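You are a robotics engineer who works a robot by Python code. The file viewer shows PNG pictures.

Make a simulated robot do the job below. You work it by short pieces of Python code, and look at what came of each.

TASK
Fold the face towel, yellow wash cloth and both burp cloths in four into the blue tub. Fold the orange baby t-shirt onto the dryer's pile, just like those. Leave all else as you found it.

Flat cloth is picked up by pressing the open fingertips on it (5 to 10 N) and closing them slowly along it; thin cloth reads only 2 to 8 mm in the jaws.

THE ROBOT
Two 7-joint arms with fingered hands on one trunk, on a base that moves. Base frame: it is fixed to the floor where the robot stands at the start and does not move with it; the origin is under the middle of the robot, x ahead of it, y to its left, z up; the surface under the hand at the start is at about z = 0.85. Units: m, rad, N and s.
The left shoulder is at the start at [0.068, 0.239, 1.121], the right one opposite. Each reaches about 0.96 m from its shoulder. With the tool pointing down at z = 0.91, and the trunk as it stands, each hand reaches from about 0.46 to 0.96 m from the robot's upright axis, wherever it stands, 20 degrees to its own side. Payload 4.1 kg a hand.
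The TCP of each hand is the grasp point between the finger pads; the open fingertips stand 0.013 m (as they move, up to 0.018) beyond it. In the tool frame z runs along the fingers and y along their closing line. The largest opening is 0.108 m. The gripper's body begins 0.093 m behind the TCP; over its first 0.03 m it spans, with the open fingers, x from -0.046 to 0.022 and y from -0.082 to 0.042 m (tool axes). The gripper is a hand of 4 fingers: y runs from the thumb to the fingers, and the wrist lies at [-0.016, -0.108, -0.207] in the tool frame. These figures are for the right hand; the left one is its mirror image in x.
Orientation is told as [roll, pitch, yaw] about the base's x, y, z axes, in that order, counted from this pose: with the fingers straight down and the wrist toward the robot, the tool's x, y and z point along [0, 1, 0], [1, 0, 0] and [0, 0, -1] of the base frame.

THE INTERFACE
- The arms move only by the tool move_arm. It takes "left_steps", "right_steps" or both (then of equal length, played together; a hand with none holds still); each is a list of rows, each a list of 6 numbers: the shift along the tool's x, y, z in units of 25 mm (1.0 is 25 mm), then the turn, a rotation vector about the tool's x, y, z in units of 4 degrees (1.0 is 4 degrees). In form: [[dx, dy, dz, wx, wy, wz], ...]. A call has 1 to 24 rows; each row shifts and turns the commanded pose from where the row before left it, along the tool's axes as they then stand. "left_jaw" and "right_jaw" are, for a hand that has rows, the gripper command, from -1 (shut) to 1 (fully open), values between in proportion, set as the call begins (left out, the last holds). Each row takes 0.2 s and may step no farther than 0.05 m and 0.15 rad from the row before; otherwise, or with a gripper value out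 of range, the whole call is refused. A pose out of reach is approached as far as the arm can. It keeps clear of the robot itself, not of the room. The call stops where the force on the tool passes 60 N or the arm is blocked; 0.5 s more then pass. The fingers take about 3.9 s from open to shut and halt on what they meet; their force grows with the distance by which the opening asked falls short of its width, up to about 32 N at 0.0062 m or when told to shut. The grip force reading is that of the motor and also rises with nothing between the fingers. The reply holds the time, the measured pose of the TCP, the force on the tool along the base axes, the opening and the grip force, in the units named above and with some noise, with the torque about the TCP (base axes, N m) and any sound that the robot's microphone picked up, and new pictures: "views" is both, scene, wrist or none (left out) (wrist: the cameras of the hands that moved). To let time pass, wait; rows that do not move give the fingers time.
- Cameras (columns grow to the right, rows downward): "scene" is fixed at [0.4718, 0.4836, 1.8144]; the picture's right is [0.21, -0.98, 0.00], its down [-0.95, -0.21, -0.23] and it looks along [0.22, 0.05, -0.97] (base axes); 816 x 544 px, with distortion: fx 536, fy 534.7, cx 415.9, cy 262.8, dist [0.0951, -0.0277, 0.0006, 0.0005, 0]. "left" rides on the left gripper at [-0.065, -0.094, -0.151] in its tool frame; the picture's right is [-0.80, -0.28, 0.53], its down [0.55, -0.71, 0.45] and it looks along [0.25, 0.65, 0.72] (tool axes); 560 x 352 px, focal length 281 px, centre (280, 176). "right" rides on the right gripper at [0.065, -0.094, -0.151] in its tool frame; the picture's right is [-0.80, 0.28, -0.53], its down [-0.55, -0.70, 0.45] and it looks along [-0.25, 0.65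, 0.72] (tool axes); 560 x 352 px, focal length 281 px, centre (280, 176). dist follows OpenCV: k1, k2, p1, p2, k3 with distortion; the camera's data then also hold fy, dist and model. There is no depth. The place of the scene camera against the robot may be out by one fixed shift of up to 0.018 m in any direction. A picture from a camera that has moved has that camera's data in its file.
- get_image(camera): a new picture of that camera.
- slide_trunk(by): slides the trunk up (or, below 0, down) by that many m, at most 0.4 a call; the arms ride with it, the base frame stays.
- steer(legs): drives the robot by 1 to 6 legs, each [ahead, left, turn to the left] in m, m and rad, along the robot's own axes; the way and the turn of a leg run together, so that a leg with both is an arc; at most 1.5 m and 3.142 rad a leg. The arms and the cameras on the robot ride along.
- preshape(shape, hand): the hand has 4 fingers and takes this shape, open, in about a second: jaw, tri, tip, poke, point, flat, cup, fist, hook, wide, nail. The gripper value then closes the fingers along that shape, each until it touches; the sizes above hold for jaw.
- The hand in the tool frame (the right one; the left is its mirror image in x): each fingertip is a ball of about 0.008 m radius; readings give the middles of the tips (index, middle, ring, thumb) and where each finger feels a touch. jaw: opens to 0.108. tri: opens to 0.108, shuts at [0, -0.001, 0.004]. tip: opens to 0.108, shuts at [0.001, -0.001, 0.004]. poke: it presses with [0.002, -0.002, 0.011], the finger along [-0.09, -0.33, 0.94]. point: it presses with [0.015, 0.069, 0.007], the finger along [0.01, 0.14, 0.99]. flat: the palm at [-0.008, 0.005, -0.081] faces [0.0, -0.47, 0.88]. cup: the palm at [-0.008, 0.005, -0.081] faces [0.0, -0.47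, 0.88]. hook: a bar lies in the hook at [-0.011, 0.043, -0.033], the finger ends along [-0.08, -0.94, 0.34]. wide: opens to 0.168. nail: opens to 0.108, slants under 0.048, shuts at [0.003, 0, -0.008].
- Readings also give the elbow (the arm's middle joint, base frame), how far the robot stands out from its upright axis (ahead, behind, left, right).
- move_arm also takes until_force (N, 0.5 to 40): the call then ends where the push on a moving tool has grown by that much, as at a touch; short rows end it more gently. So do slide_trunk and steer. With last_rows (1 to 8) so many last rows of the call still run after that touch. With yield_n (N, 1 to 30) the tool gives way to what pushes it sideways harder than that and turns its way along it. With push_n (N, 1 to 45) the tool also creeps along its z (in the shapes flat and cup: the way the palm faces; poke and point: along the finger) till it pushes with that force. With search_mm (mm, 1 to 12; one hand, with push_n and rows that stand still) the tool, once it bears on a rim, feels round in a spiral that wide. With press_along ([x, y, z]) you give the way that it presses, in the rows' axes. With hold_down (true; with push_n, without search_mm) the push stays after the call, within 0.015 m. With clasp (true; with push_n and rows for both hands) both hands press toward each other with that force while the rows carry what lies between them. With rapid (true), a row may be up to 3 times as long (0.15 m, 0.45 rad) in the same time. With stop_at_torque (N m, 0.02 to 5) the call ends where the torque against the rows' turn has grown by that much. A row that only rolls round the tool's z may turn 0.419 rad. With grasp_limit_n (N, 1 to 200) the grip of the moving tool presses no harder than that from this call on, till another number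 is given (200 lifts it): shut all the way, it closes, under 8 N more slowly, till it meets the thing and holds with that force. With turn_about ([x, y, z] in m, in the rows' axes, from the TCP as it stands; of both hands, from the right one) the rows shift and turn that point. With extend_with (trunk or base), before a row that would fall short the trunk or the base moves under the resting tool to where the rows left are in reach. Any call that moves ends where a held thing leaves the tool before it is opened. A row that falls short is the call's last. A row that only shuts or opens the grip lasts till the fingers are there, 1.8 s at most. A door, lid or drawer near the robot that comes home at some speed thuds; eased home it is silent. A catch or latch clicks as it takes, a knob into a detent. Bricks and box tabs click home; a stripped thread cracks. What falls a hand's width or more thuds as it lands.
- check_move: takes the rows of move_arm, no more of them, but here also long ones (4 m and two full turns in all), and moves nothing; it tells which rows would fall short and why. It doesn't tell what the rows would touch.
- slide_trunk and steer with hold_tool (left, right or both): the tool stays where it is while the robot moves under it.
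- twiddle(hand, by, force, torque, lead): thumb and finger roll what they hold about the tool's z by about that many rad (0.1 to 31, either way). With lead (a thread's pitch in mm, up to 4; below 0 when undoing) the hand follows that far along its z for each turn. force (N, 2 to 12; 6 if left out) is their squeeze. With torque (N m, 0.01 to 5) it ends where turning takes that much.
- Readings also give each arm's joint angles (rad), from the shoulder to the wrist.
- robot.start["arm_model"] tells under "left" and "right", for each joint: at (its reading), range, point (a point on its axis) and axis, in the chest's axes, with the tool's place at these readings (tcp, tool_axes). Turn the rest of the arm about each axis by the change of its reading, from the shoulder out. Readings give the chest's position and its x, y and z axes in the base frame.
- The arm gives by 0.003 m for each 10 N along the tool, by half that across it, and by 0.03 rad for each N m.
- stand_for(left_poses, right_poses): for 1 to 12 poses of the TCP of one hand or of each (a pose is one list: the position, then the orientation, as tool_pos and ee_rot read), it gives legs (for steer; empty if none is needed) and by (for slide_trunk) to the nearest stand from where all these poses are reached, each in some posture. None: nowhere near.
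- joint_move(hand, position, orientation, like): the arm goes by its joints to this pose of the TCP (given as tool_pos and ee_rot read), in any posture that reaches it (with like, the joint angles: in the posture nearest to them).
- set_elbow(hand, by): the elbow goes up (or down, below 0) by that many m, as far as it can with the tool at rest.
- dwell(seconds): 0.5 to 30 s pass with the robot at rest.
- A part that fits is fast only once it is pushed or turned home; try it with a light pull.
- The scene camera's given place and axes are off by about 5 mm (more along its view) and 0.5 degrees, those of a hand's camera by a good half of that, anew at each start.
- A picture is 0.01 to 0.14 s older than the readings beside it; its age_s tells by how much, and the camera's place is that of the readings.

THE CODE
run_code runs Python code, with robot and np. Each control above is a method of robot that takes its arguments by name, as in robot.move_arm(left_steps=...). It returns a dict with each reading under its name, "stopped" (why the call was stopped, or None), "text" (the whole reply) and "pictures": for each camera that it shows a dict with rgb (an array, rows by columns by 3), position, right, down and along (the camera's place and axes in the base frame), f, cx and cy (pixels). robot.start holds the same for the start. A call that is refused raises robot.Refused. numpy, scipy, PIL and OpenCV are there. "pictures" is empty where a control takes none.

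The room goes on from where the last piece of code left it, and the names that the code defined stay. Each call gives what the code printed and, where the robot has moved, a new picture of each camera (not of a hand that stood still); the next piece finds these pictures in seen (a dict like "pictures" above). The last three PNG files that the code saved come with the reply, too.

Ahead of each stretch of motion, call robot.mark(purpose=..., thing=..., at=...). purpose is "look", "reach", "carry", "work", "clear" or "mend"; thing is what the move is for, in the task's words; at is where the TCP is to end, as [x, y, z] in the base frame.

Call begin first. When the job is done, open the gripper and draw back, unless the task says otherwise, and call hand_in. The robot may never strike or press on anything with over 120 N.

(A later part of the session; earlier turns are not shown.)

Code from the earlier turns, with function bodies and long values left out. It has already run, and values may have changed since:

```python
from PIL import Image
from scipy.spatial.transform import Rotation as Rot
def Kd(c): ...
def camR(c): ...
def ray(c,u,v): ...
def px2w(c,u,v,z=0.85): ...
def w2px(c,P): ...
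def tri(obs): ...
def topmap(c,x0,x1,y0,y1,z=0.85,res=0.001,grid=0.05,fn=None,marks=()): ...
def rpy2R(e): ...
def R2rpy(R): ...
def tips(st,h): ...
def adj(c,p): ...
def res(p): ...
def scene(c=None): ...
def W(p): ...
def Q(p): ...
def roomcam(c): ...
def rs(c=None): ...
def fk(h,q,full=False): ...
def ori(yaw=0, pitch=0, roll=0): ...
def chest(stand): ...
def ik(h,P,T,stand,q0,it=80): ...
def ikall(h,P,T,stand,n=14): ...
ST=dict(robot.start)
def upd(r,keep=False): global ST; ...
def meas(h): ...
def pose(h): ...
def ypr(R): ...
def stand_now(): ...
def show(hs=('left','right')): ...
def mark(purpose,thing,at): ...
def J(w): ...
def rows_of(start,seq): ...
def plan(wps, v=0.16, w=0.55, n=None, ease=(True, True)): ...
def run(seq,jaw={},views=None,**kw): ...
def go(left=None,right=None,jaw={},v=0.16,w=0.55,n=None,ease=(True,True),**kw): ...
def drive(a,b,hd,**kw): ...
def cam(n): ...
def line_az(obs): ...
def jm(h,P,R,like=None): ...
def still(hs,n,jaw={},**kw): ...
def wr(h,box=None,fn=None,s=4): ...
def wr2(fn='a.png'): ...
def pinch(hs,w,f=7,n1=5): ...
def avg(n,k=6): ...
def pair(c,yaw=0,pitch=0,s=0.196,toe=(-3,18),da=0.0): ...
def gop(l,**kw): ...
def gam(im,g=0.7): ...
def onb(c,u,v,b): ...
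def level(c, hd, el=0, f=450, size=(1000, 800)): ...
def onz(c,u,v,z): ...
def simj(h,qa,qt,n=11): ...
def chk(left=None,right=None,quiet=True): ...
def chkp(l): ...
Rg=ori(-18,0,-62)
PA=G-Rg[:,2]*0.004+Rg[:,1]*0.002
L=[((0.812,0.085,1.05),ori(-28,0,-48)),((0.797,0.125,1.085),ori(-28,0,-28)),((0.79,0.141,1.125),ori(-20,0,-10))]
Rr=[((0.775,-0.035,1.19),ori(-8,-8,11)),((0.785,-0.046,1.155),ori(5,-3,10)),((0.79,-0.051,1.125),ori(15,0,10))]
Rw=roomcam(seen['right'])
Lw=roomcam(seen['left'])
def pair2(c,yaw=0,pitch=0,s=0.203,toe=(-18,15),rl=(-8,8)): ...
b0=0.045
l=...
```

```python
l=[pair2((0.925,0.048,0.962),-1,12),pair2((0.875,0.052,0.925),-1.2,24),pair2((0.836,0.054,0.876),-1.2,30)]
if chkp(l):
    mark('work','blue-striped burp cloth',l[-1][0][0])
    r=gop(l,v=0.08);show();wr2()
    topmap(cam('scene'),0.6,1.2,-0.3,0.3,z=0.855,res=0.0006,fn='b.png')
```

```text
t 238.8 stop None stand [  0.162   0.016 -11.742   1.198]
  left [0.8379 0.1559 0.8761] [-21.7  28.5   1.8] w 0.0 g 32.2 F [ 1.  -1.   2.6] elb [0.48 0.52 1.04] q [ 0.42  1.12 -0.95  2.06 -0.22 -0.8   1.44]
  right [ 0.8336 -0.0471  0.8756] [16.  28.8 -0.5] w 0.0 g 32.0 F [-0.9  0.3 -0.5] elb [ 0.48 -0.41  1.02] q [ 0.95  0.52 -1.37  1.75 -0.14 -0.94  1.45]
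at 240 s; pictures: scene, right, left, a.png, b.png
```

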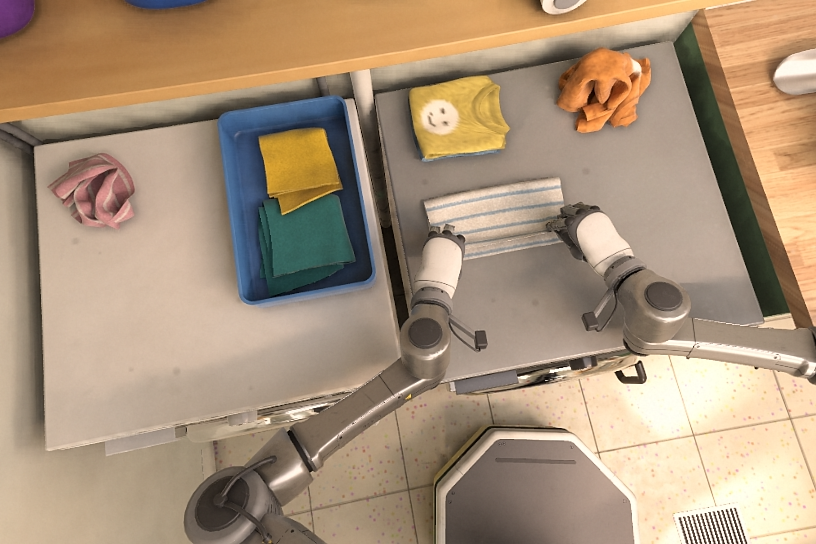

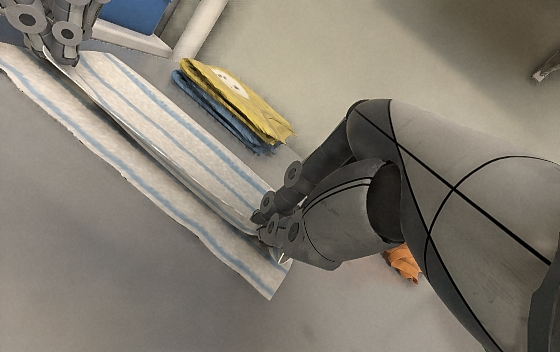

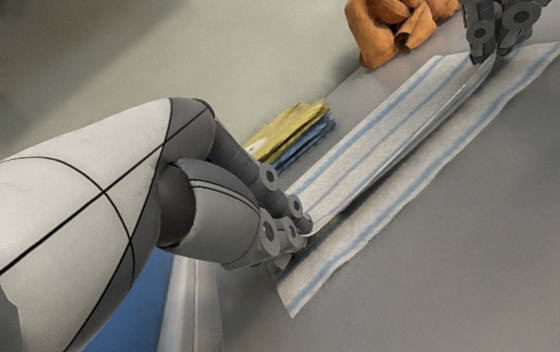

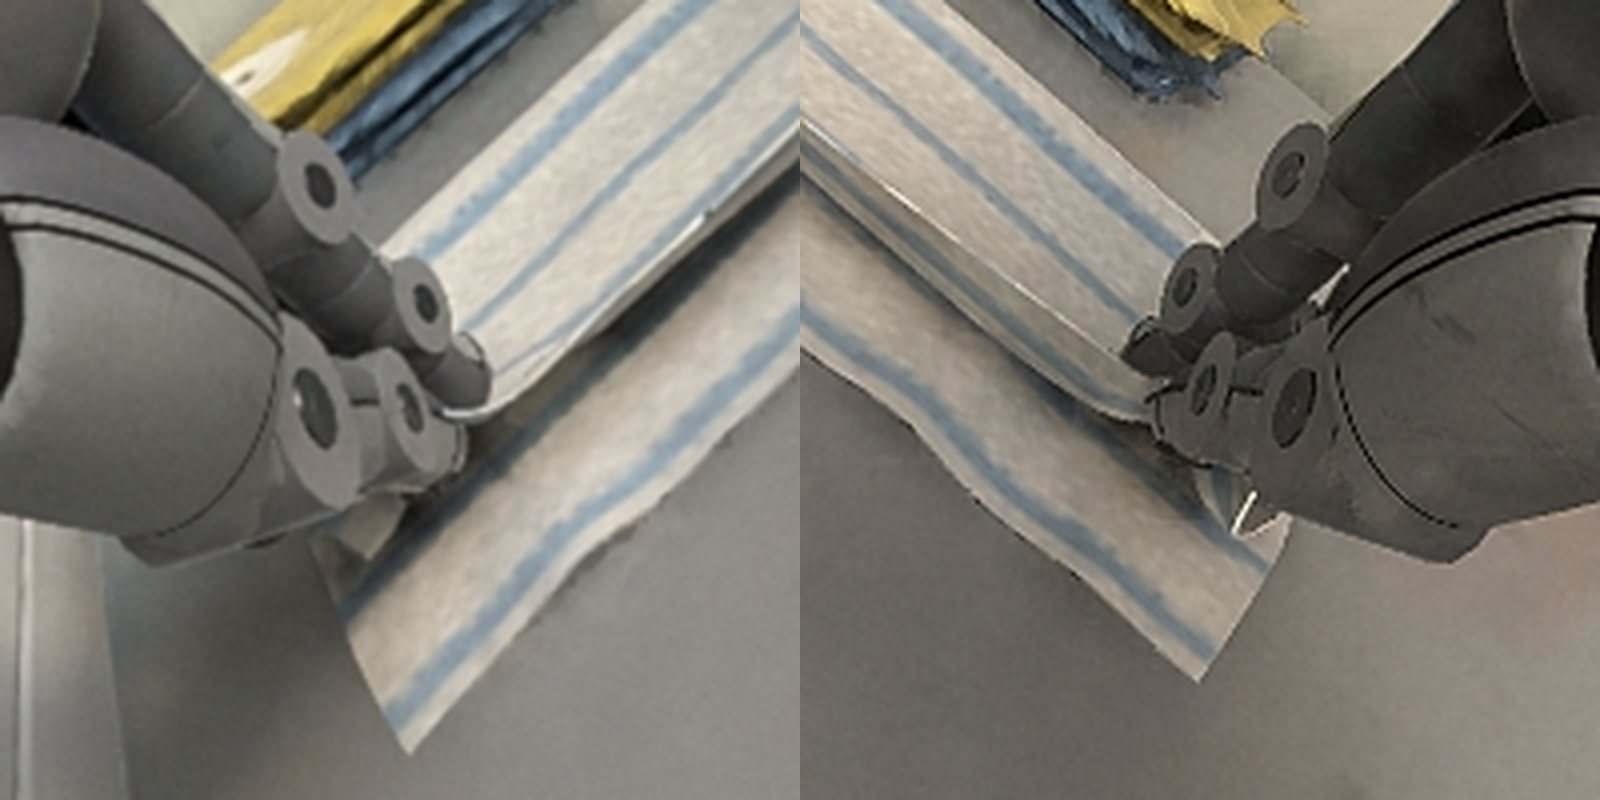

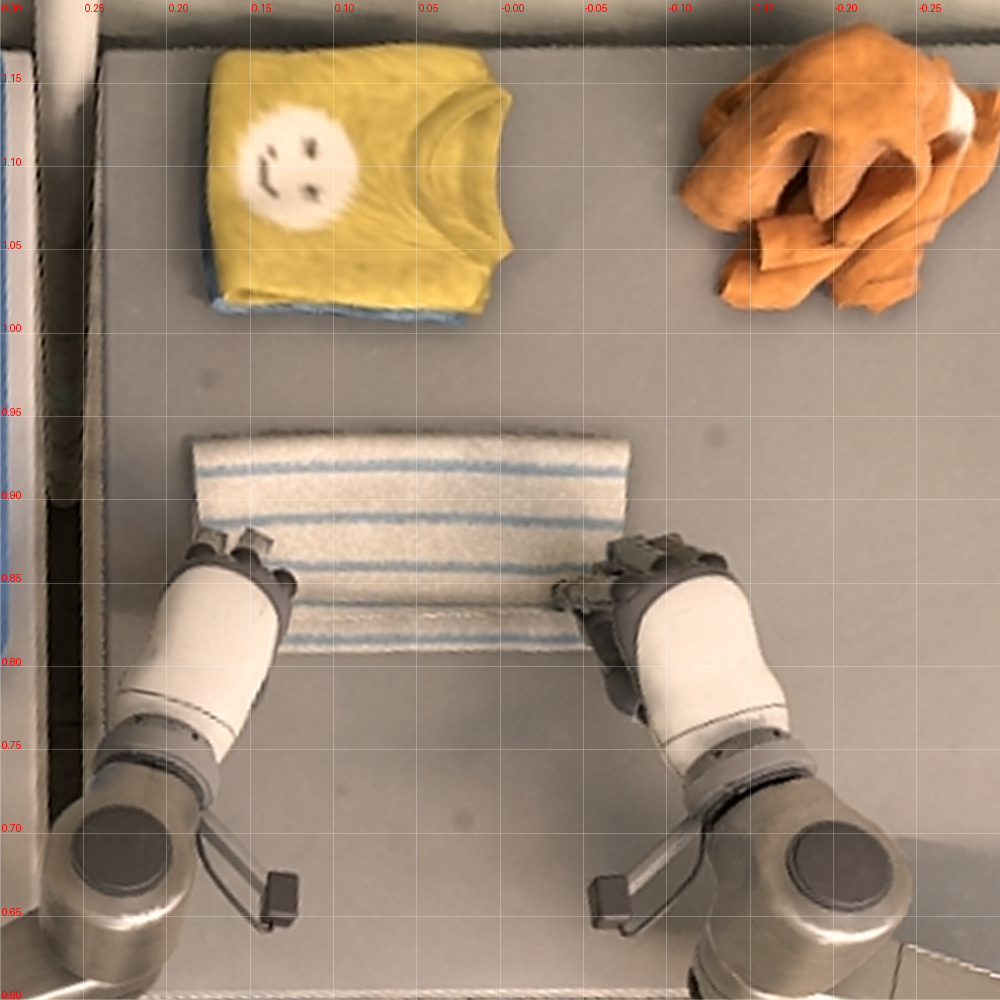

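```python
gop([pair2((0.826,0.054,0.873),-1.2,30)],v=0.05,n=2,ease=(True,False))
l=[pair2((0.820,0.054,0.874),-1.2,28),pair2((0.80,0.054,0.880),-1.2,18),pair2((0.775,0.054,0.905),-1.2,10)]
L=[p[0] for p in l]+[((0.79,0.16,0.95),ori(-50))]
Rr=[p[1] for p in l]+[((0.71,-0.15,0.97),ori(25))]
if chk(left=L,right=Rr):
    mark('clear','blue-striped burp cloth',L[-1][0])
    r=go(left=L,right=Rr,jaw={'left':0.024,'right':0.024},v=0.07,w=0.5);show()
    topmap(cam('scene'),0.6,1.2,-0.3,0.3,z=0.855,res=0.0006,fn='b.png')
```

```text
t 247.6 stop None stand [  0.162   0.016 -11.742   1.197]
  left [0.7902 0.1597 0.9502] [-49.8  -0.1   0.1] w 0.0238 g 0.1 F [ 1.1 -0.  -1.5] elb [0.53 0.53 1.22] q [ 1.    1.42 -1.19  2.22  1.13 -0.76  0.54]
  right [ 0.7095 -0.1502  0.9696] [24.9  0.2 -0.2] w 0.0254 g 0.1 F [-1.4  0.4  0.4] elb [ 0.46 -0.52  1.18] q [ 1.24  0.94 -1.32  2.26  0.83 -1.12  1.09]
at 248 s; pictures: scene, right, left, b.png
```

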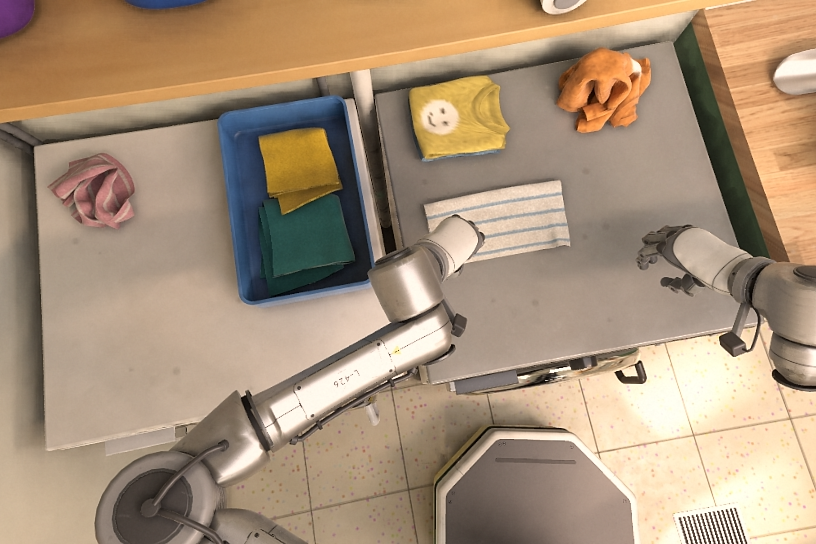

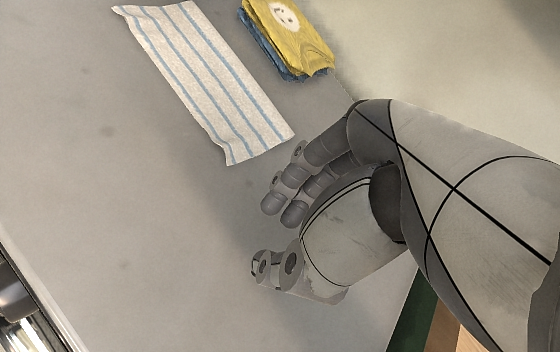

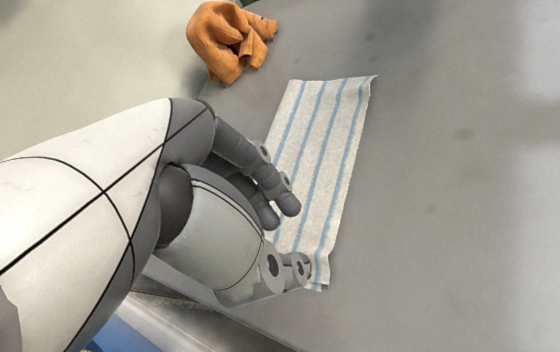

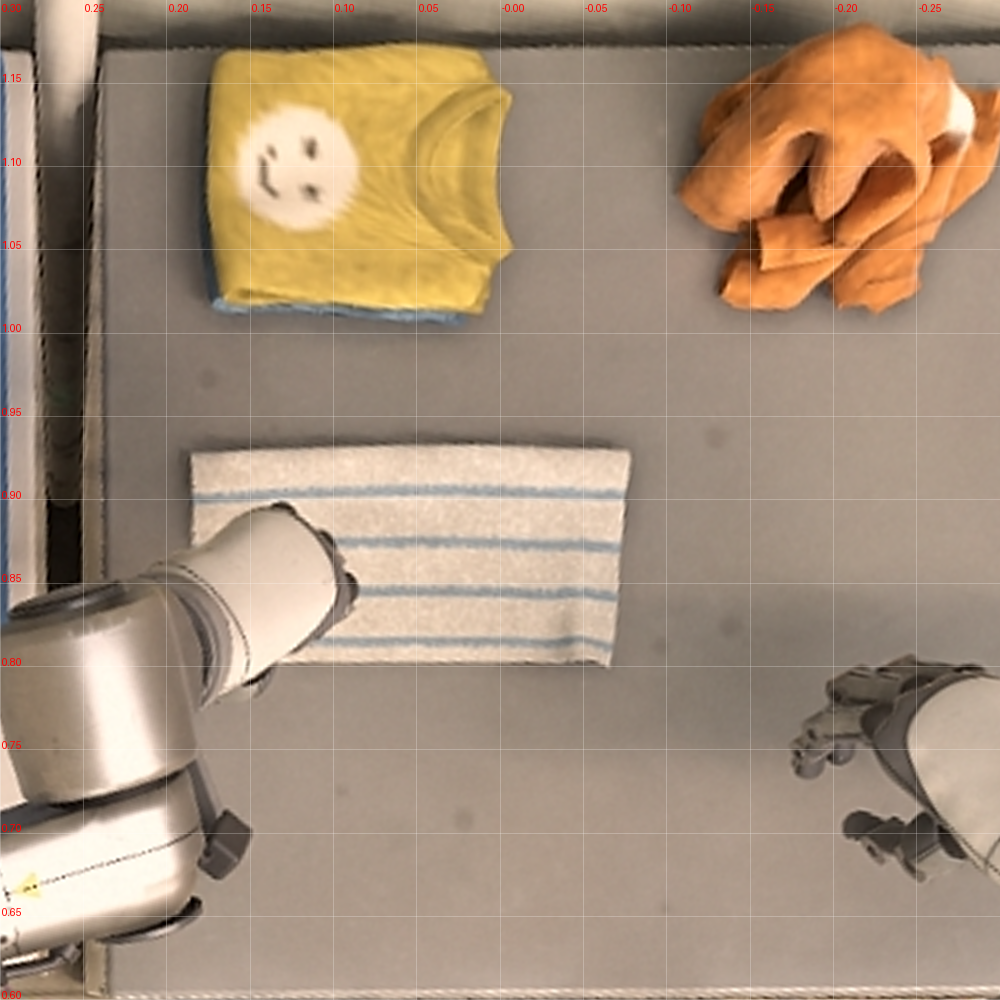

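```python
Pc=np.array([0.857,0.061,0.8665])
L=[((0.835,0.095,0.925),ori(-78)),(Pc+[0,0,0.018],ori(-90)),(Pc,ori(-90))]
if chk(left=L):
    mark('reach','blue-striped burp cloth',Pc)
    r=go(left=L,jaw={'left':0.085},v=0.1,n=12);show(['left'])
    pinch(['left'],0.085)
    topmap(cam('scene'),0.6,1.2,-0.3,0.3,z=0.855,res=0.0006,fn='b.png')
```

```text
t 250.5 stop None stand [  0.162   0.016 -11.742   1.198]
  left [0.857  0.0597 0.8667] [-90.    0.2  -0.2] w 0.0858 g 0.1 F [1.2 1.2 0.5] elb [0.63 0.41 1.15] q [ 1.11  0.98 -1.19  1.62  1.8  -0.89 -0.67]
t 252.0 stop None stand [  0.162   0.016 -11.742   1.198]
  left [0.8571 0.0595 0.8616] [-89.9   0.5   0. ] w 0.0854 g 0.1 F [-0.1  1.5  8.1] elb [0.63 0.41 1.15] q [ 1.1   0.97 -1.19  1.62  1.8  -0.88 -0.68]
t 259.3 stop None stand [  0.162   0.016 -11.742   1.198]
  left [0.8572 0.0597 0.863 ] [-89.9   0.3   0. ] w 0.0 g 32.1 F [1.3 0.7 7.9] elb [0.63 0.41 1.15] q [ 1.1   0.97 -1.19  1.62  1.79 -0.88 -0.67]
[[[-0.0097, 0.002, 0.0035], [0.0095, 0.0026, 0.0052], [0.0269, 0.0005, 0.0001], [-0.0004, -0.0122, 0.0028]]]
at 259 s; pictures: scene, left, b.png
```

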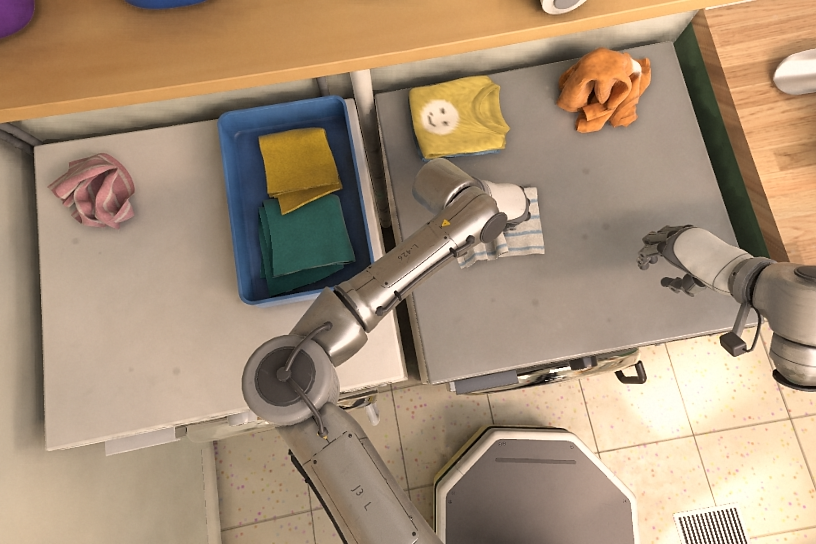

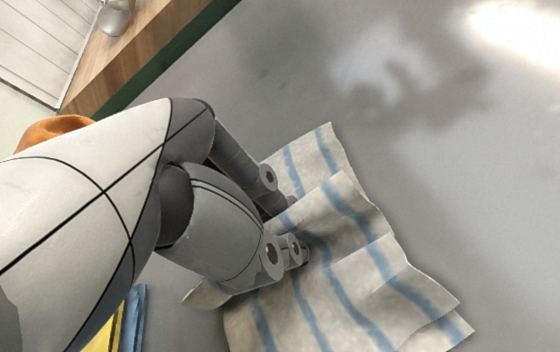

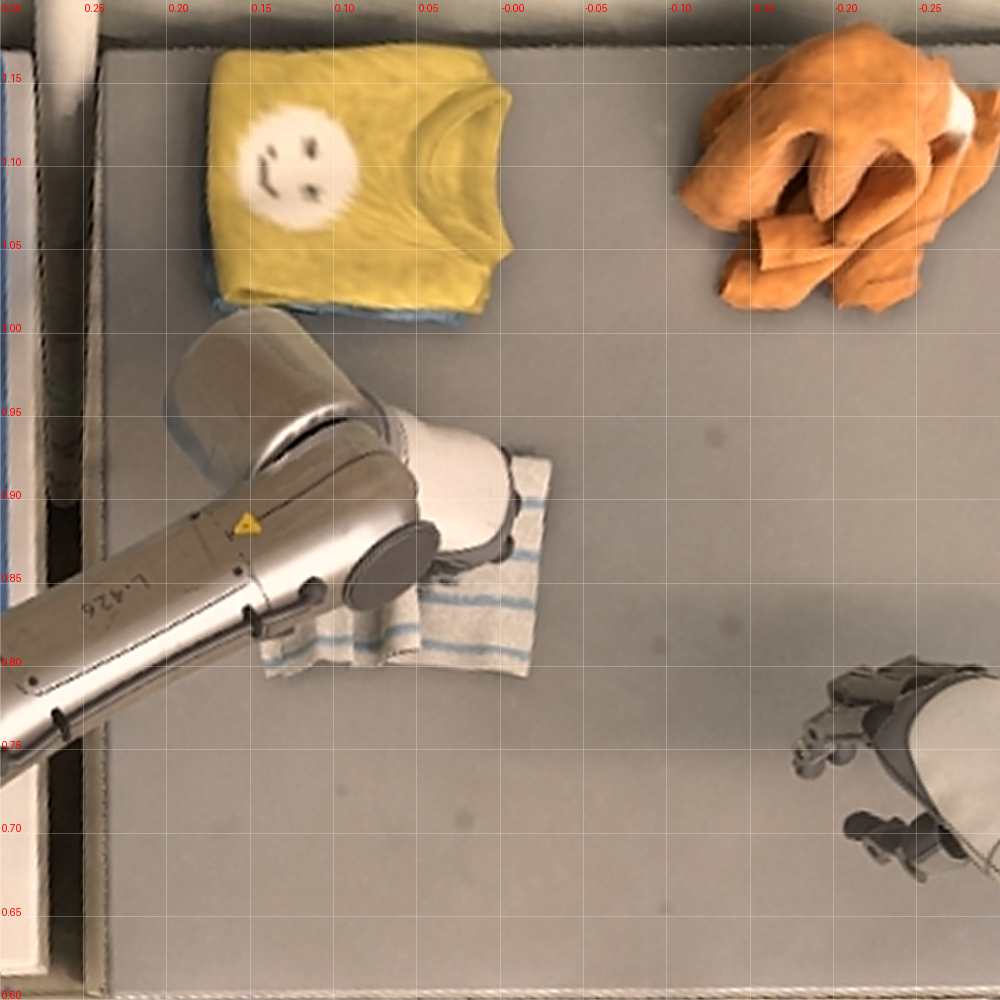

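```python
bt=0.397
p1=[((0.856,0.061,0.905),ori(-90)),((0.825,0.08,0.965),ori(-76)),((0.77,0.18,1.0),ori(-45)),((0.73,0.31,1.0),ori(-18)),((0.725,bt-0.008,0.985),ori(-2)),((0.76,bt,0.972),ori(0)),((0.815,bt,0.96),ori(0,-10)),((0.85,bt,0.95),ori(0,-18))]
p2=[((0.885,bt,0.94),ori(0,-25)),((0.908,bt,0.913),ori(0,-30))]
if chk(left=p1+p2):
    mark('carry','blue-striped burp cloth',p2[-1][0])
    r=go(left=p1,v=0.13,w=0.6);show(['left'])
    Image.fromarray(cam('scene')['rgb']).crop((220,150,400,350)).resize((900,1000),Image.LANCZOS).save('a.png')
    Image.fromarray(cam('left')['rgb']).crop((160,130,520,352)).resize((1440,888),Image.LANCZOS).save('b.png')
```

```text
t 264.6 stop None stand [  0.162   0.016 -11.742   1.199]
  left [0.8504 0.3968 0.9517] [ -0.3 -18.   -0.1] w 0.0 g 32.0 F [ 0.5  1.2 -1.4] elb [0.5  0.55 1.25] q [ 1.03  1.56 -1.21  1.83  1.4  -1.06  0.8 ]
at 265 s; pictures: scene, left, a.png, b.png
```

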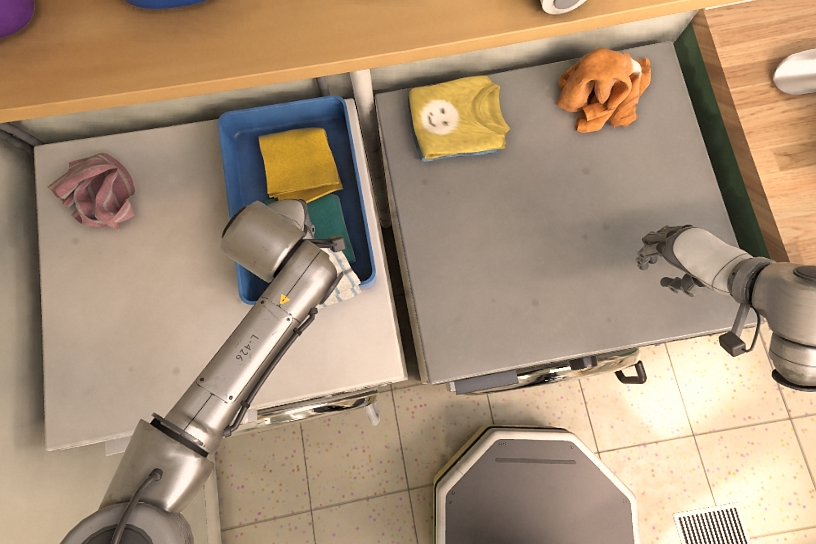

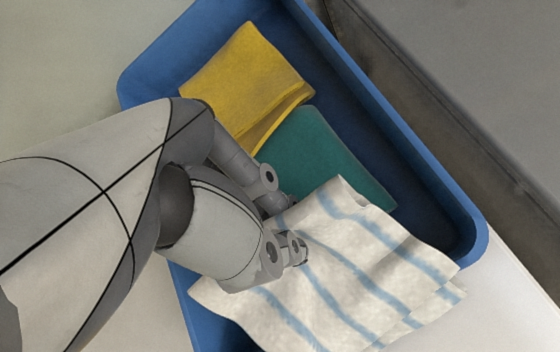

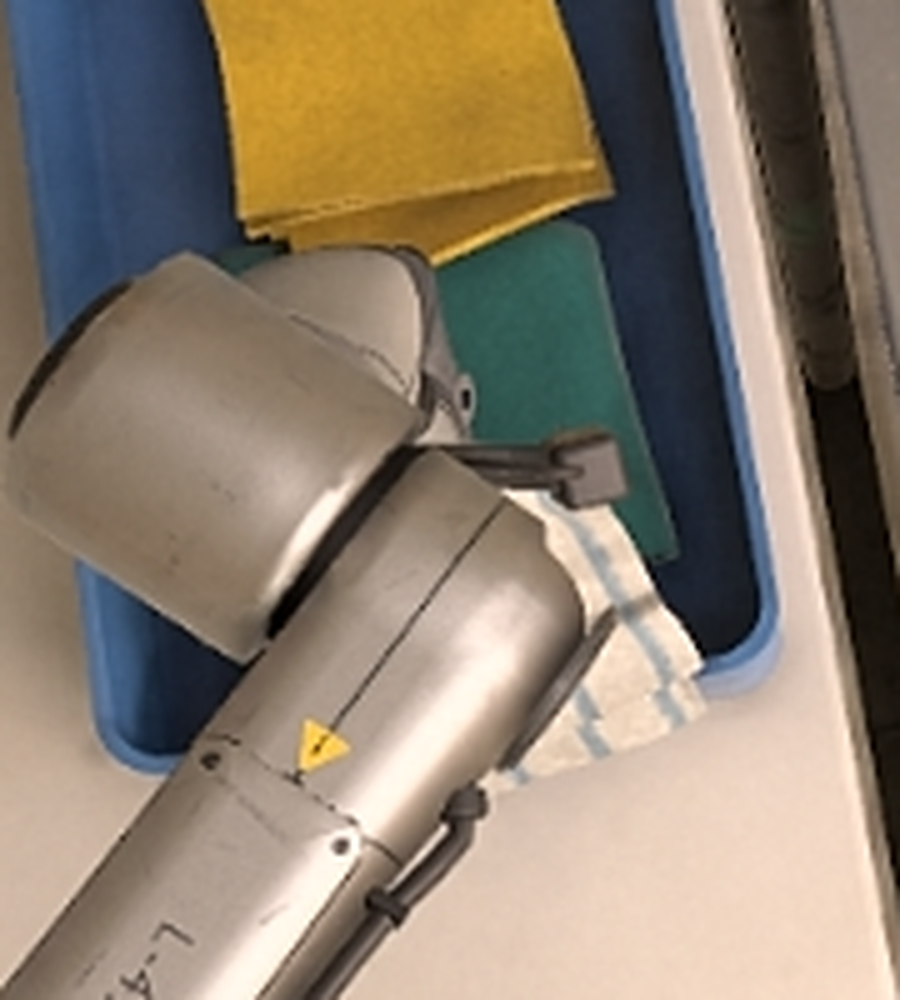

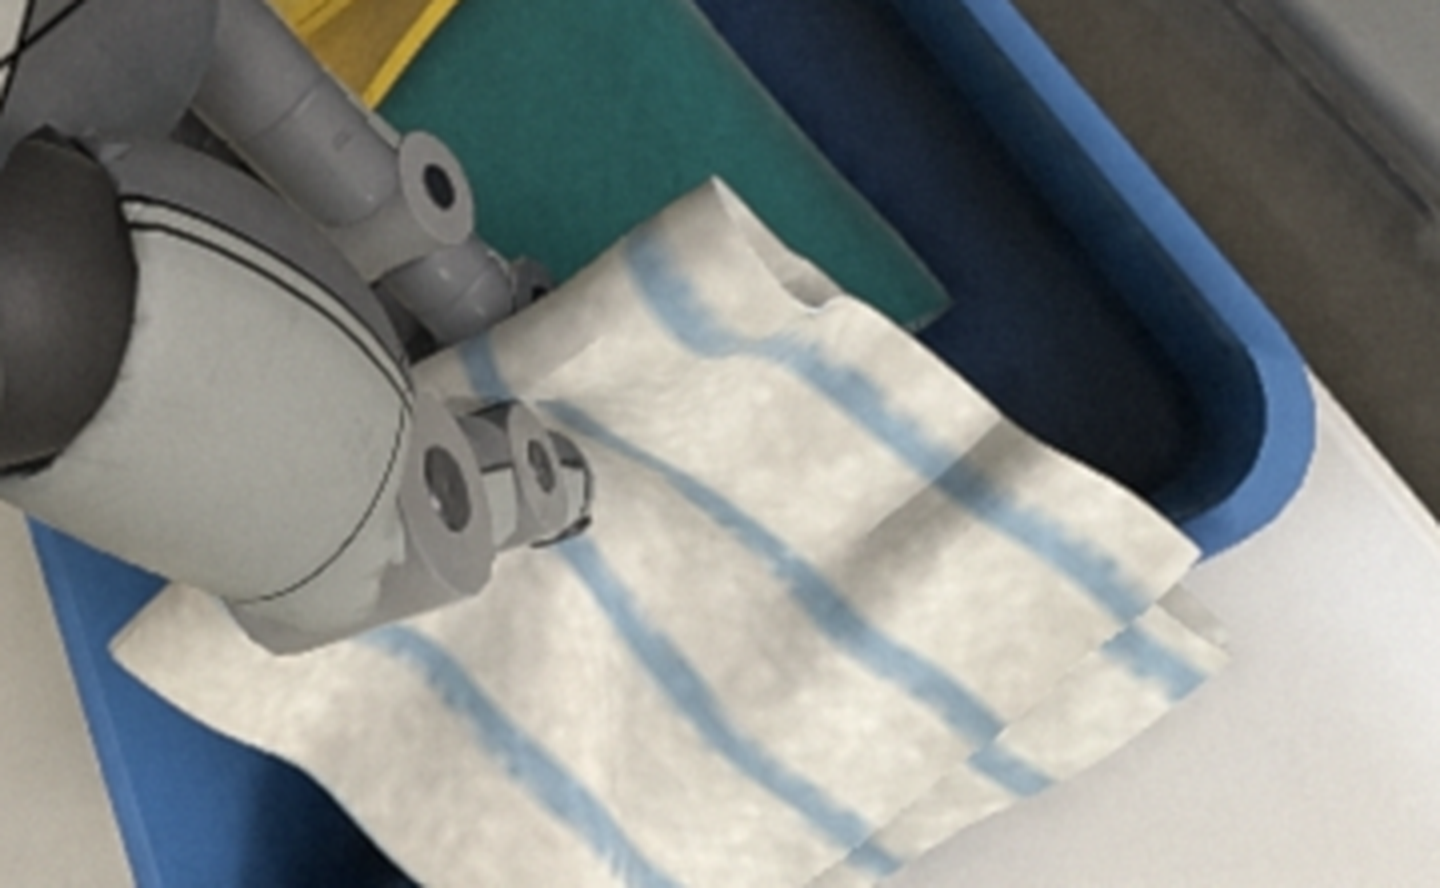

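```python
r=go(left=p2,v=0.07);show(['left'])
p3=[((0.913,bt,0.915),ori(0,-27)),((0.935,bt,0.921),ori(0,-14)),((0.96,bt,0.935),ori(0,0)),((0.96,bt+0.03,0.97),ori(0,10)),((0.93,0.53,0.99),ori(0,15))]
if chk(left=p3):
    mark('clear','blue-striped burp cloth',p3[-1][0])
    r=go(left=p3,jaw={'left':0.035},v=0.08,w=0.4);show(['left'])
    topmap(cam('scene'),0.7,1.2,0.2,0.65,z=0.892,res=0.0005,fn='a.png')
```

```text
t 266.6 stop None stand [  0.162   0.016 -11.742   1.199]
  left [0.9081 0.3976 0.9127] [  0.3 -29.8   0.4] w 0.0 g 31.8 F [1.5 1.2 0. ] elb [0.58 0.49 1.21] q [ 1.11  1.26 -1.23  1.35  1.55 -1.27  0.53]
t 270.6 stop None stand [  0.162   0.016 -11.742   1.198]
  left [0.9303 0.5309 0.9902] [-0.1 14.7  0. ] w 0.0355 g 0.1 F [0.2 0.5 0.6] elb [0.44 0.58 1.26] q [ 0.73  1.71 -1.13  1.66  0.91 -0.37  0.99]
at 271 s; pictures: scene, left, a.png
```

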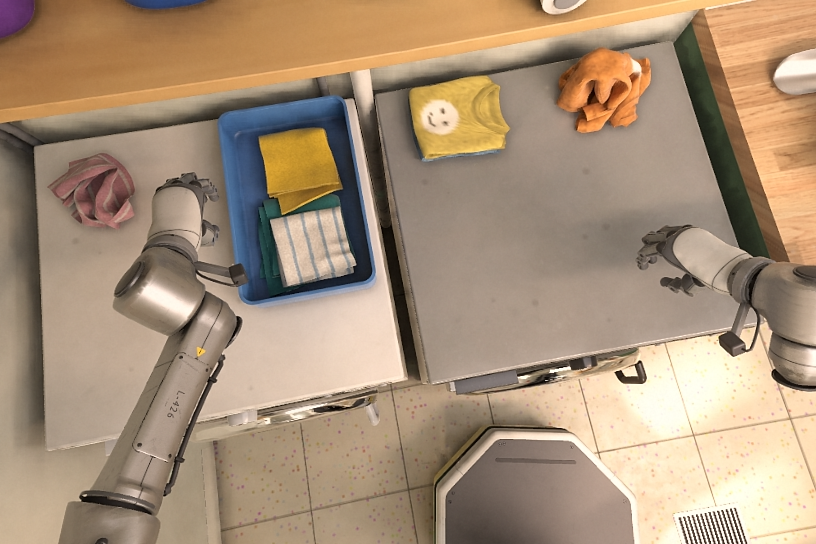

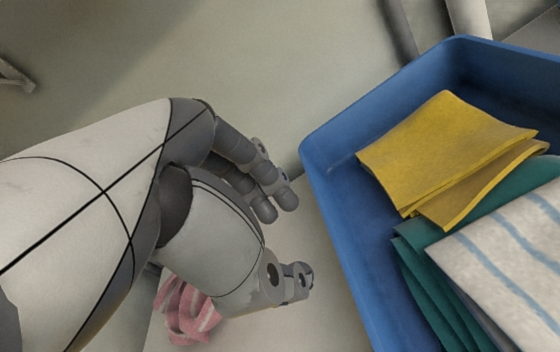

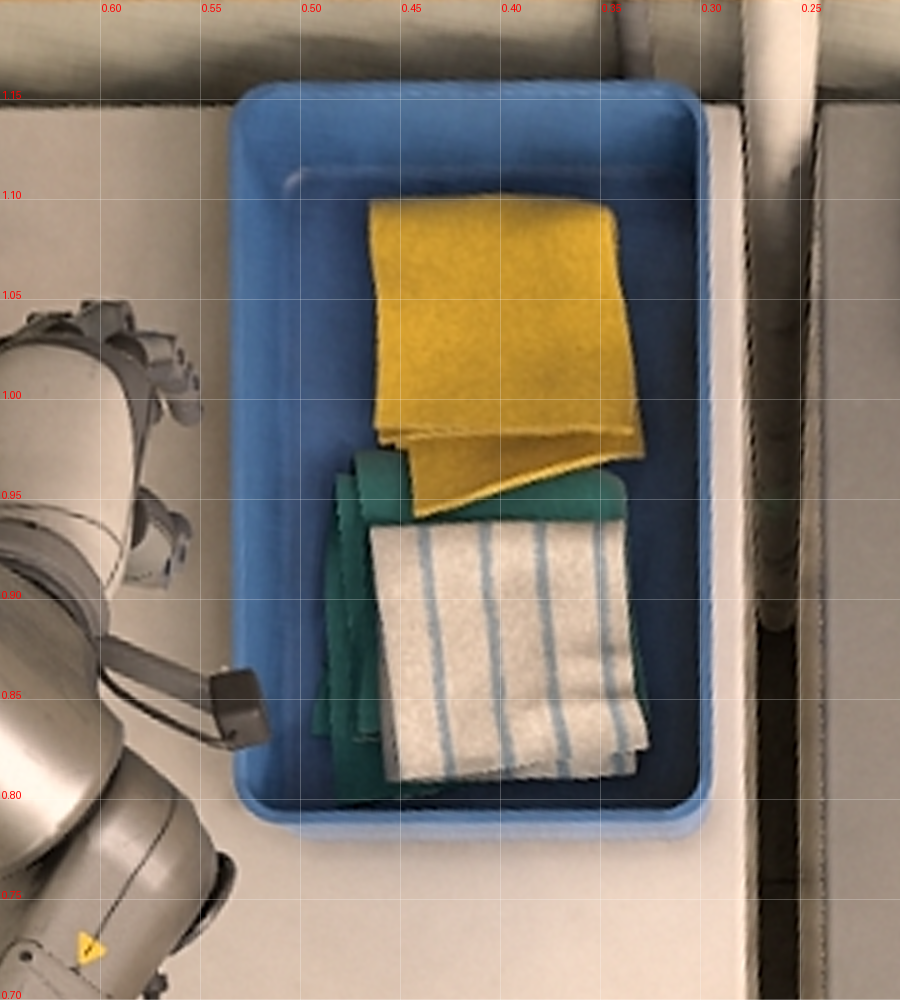

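```python
Sc=avg('scene');topmap(Sc,0.93,1.18,0.62,0.92,z=0.87,res=0.00025,fn='a.png')
Lw=avg('left');Image.fromarray(Lw['rgb']).crop((130,250,250,352)).resize((1080,918),Image.LANCZOS).save('b.png')
for stand in [(0.17,0.14,-12,1.2),(0.17,0.14,-12,1.12),(0.18,0.17,-12,1.14)]:
  for P,R in [((1.01,0.735,0.872),ori(25,15)),((1.01,0.735,0.872),ori(35,25)),((0.9,0.66,0.97),ori(20,15))]:
    o=ikall('left',P,R,stand,8);print(stand,P,[tuple(np.round(e,2).tolist()) for q,e in o][::2])
```

```text
(0.17, 0.14, -12, 1.2) (1.01, 0.735, 0.872) [(0.54, 0.66, 1.17), (0.53, 0.66, 1.11), (0.52, 0.62, 1.04), (0.54, 0.57, 0.99)]
(0.17, 0.14, -12, 1.2) (1.01, 0.735, 0.872) [(0.54, 0.66, 1.15), (0.51, 0.65, 1.07), (0.51, 0.6, 0.99), (0.54, 0.53, 0.95)]
(0.17, 0.14, -12, 1.2) (0.9, 0.66, 0.97) [(0.45, 0.7, 1.28), (0.43, 0.72, 1.23), (0.42, 0.7, 1.07), (0.45, 0.62, 0.97)]
(0.17, 0.14, -12, 1.12) (1.01, 0.735, 0.872) [(0.53, 0.66, 1.15), (0.52, 0.67, 1.08), (0.52, 0.64, 0.99), (0.55, 0.59, 0.94)]
(0.17, 0.14, -12, 1.12) (1.01, 0.735, 0.872) [(0.53, 0.67, 1.13), (0.51, 0.67, 1.04), (0.52, 0.63, 0.95), (0.54, 0.56, 0.9)]
(0.17, 0.14, -12, 1.12) (0.9, 0.66, 0.97) [(0.43, 0.7, 1.23), (0.42, 0.71, 1.2), (0.43, 0.71, 1.04), (0.48, 0.64, 0.93)]
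(0.18, 0.17, -12, 1.14) (1.01, 0.735, 0.872) [(0.54, 0.7, 1.16), (0.52, 0.71, 1.09), (0.52, 0.67, 0.99), (0.55, 0.61, 0.94)]
(0.18, 0.17, -12, 1.14) (1.01, 0.735, 0.872) [(0.54, 0.7, 1.14), (0.52, 0.7, 1.05), (0.52, 0.65, 0.95), (0.54, 0.58, 0.9)]
(0.18, 0.17, -12, 1.14) (0.9, 0.66, 0.97) [(0.44, 0.73, 1.25), (0.43, 0.74, 1.21), (0.44, 0.74, 1.04), (0.48, 0.66, 0.93)]
at 271 s; pictures: a.png, b.png
```

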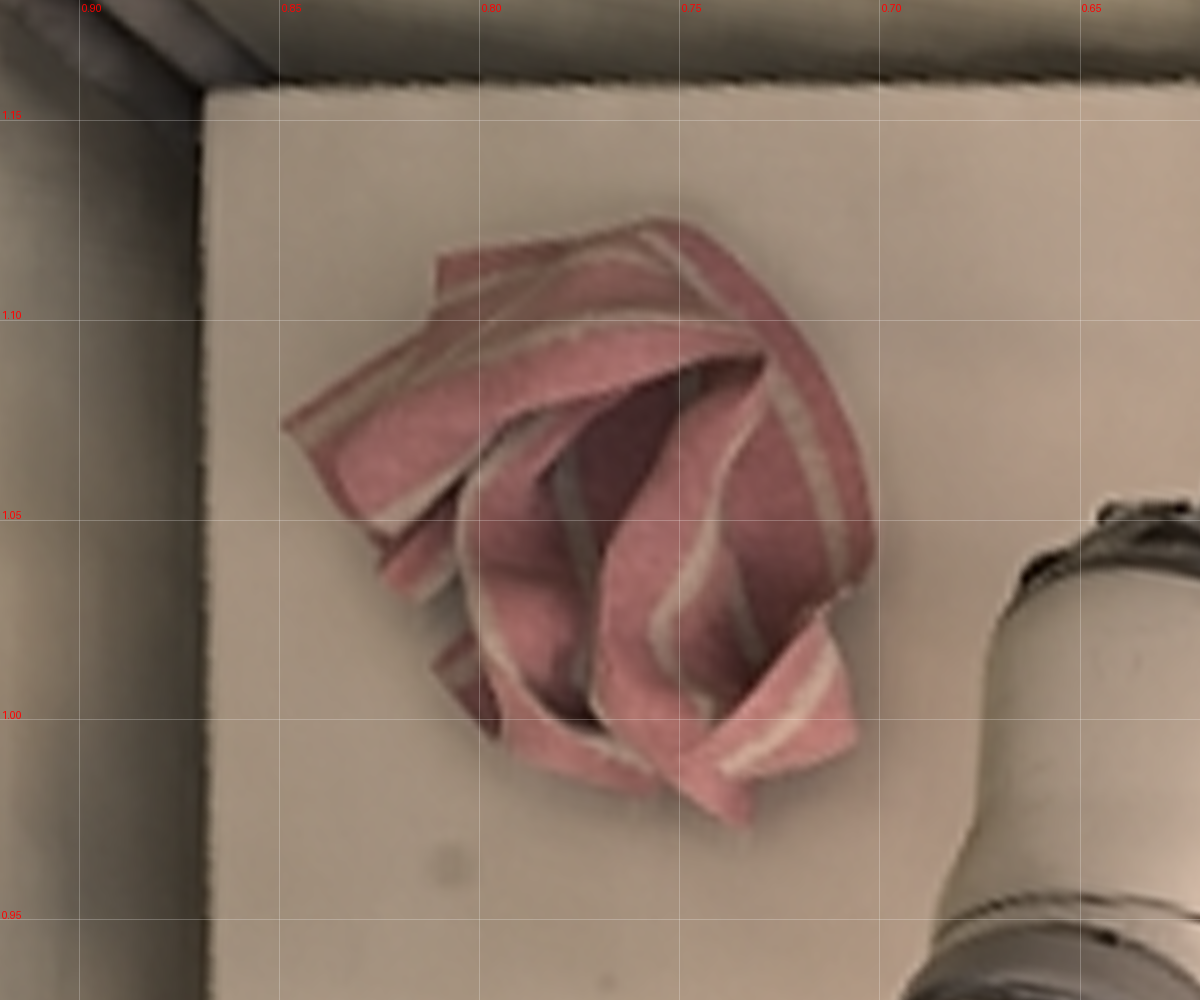

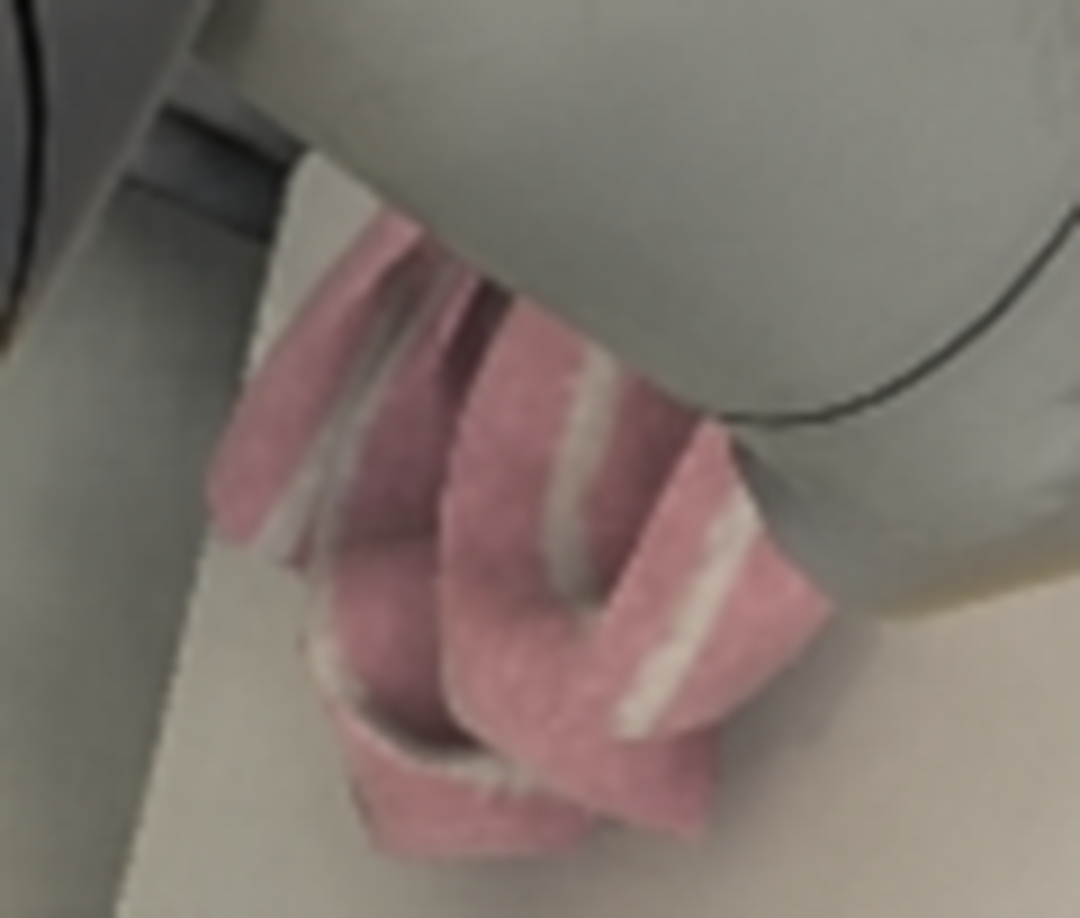

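```python
def mp(c,x,y,x1,y1,z,res): return w2px(c,[x1-y*res,y1-x*res,z])[0]
for nm,m,l in [('ridge far',(825,612),(715,415)),('corner',(857,738),(832,605)),('stripe end',(725,770),(625,735)),('near tip',(747,827),(700,835))]:
    p=mp(Sc,*m,1.18,0.92,0.87,0.00025);print(nm,tri([(Sc,*p),(Lw,130+l[0]/9-0.45,250+l[1]/9-0.45)]))
```

```text
ridge far (array([1.0186, 0.7086, 0.8842]), [0.0026530414187503283, 0.0026530414187503574])
corner (array([1.0001, 0.712 , 0.8575]), [0.0007629620339379119, 0.0007629620339374148])
stripe end (array([0.9878, 0.7387, 0.8699]), [0.0002939044956396808, 0.00029390449563960244])
near tip (array([0.981 , 0.7422, 0.8516]), [0.000545576914784612, 0.0005455769147843311])
at 271 s; pictures: none, as the robot has not moved
```

```python
Pc=np.array([1.008,0.724,0.871]);Rg=ori(47,17)
mark('reach','pink burp cloth',Pc)
r=upd(robot.set_elbow(hand='left',by=-0.19));show(['left'])
if Q(ST['left_elbow'])[2]<1.12:
    r=drive(0.17,0.08,-12);show(['left'])
    L=[((0.975,0.68,0.965),ori(30,17)),(Pc+[-0.008,-0.008,0.04],Rg)]
    if chk(left=L+[(Pc,Rg)]):
        r=go(left=L,jaw={'left':0.042},v=0.1);show(['left'])
        topmap(cam('left'),0.93,1.18,0.62,0.92,z=0.868,res=0.00025,fn='a.png',marks=[Pc+Rg@np.array(t) for t in ST['left_fingertips']])
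```

```text
t 272.6 stop None stand [  0.162   0.016 -11.742   1.198]
  left [0.9295 0.531  0.9895] [-0.2 14.7  0.1] w 0.0355 g 0.1 F [0.3 0.3 0.4] elb [0.44 0.56 1.07] q [ 0.22  1.18  0.04  1.64  0.9  -0.99  0.37]
t 274.2 stop None stand [  0.172   0.075 -12.372   1.198]
  left [0.9393 0.5909 0.9899] [-0.4 14.7  0.2] w 0.0355 g 0.1 F [ 0.8  1.5 -0.8] elb [0.45 0.62 1.07] q [ 0.22  1.18  0.04  1.64  0.9  -0.99  0.37]
t 276.6 stop None stand [  0.172   0.075 -12.372   1.198]
  left [1.0002 0.7162 0.9106] [46.7 17.   0.2] w 0.0413 g 0.0 F [-0.3  2.2  0.2] elb [0.54 0.53 1.03] q [ 0.55  0.93 -0.12  1.01  0.14 -1.04  0.99]
at 277 s; pictures: scene, right, left, a.png
```

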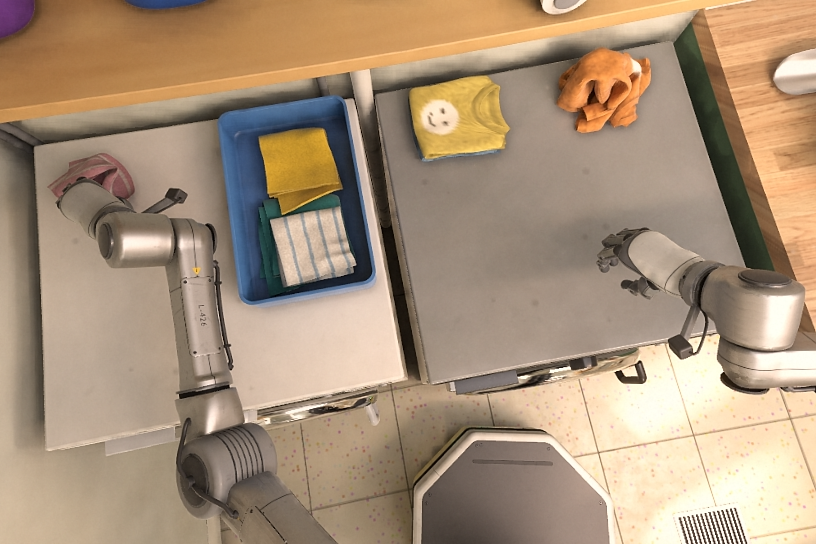

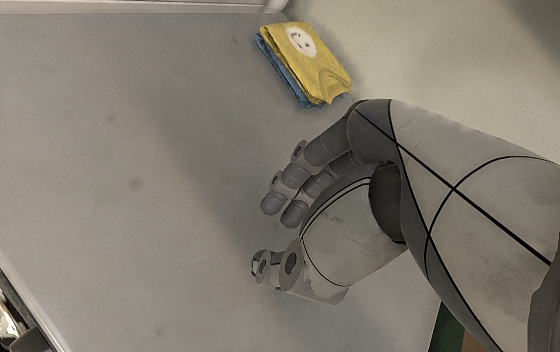

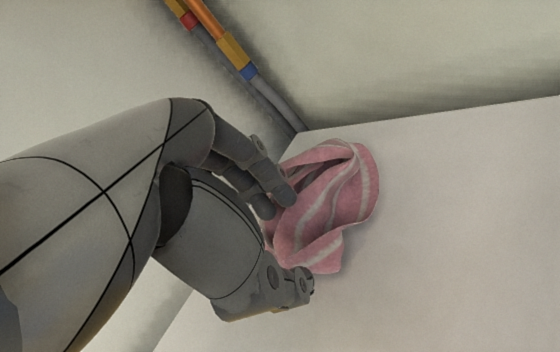

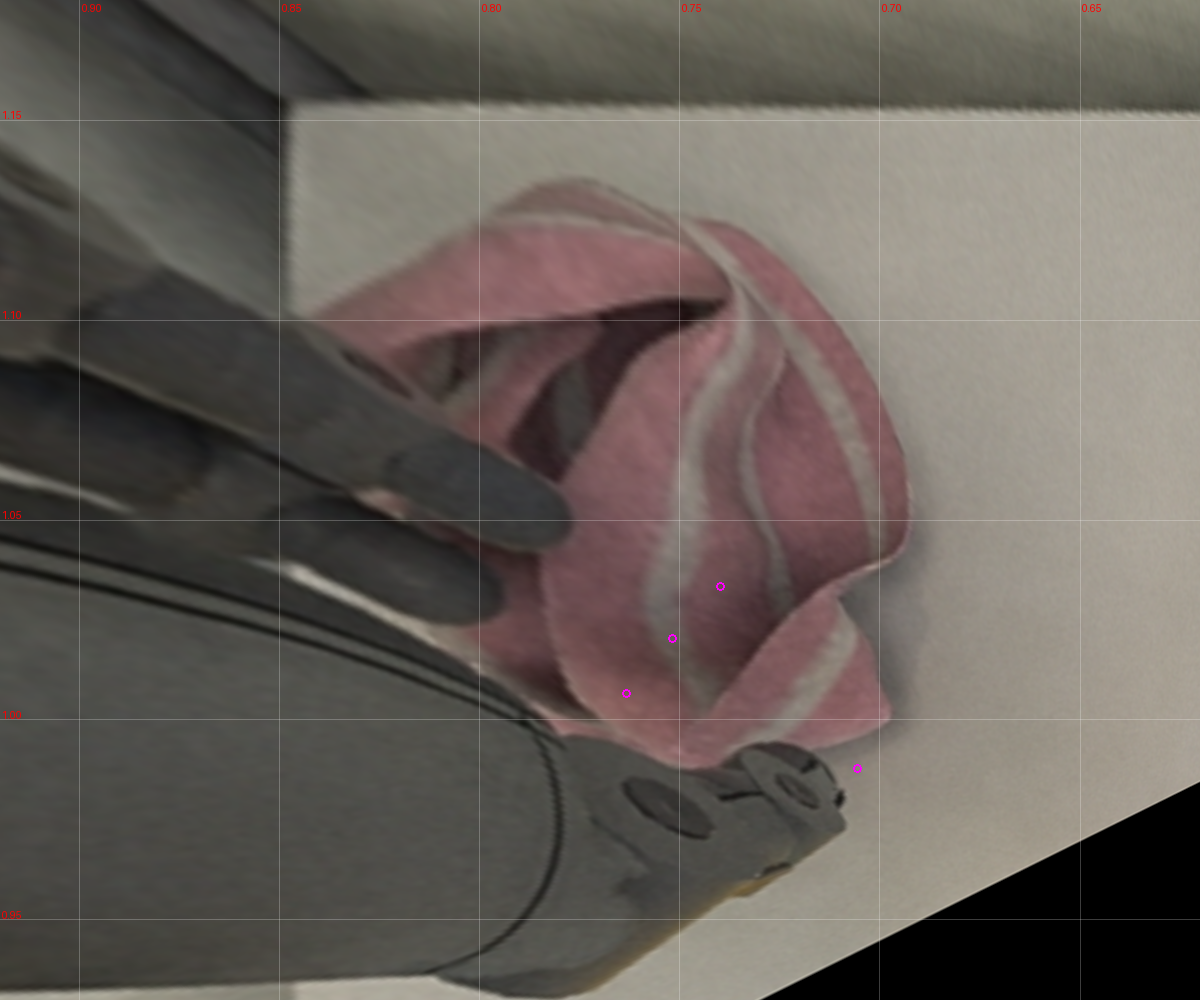

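```python
show(['left','right'])
from PIL import Image
c=cam('scene'); Image.fromarray(c['rgb']).resize((1632,1088)).save('s.png')
c=cam('left'); Image.fromarray(c['rgb']).resize((1120,704)).save('l.png')
```

```text
t 276.6 stop None stand [  0.172   0.075 -12.372   1.198]
  left [1.0002 0.7162 0.9106] [46.7 17.   0.2] w 0.0413 g 0.0 F [-0.3  2.2  0.2] elb [0.54 0.53 1.03] q [ 0.55  0.93 -0.12  1.01  0.14 -1.04  0.99]
  right [ 0.7167 -0.0892  0.9693] [24.7  0.2 -0.2] w 0.0254 g 0.0 F [-1.6 -3.  -1. ] elb [ 0.47 -0.46  1.18] q [ 1.24  0.94 -1.32  2.26  0.82 -1.12  1.09]
at 277 s; pictures: s.png, l.png
```

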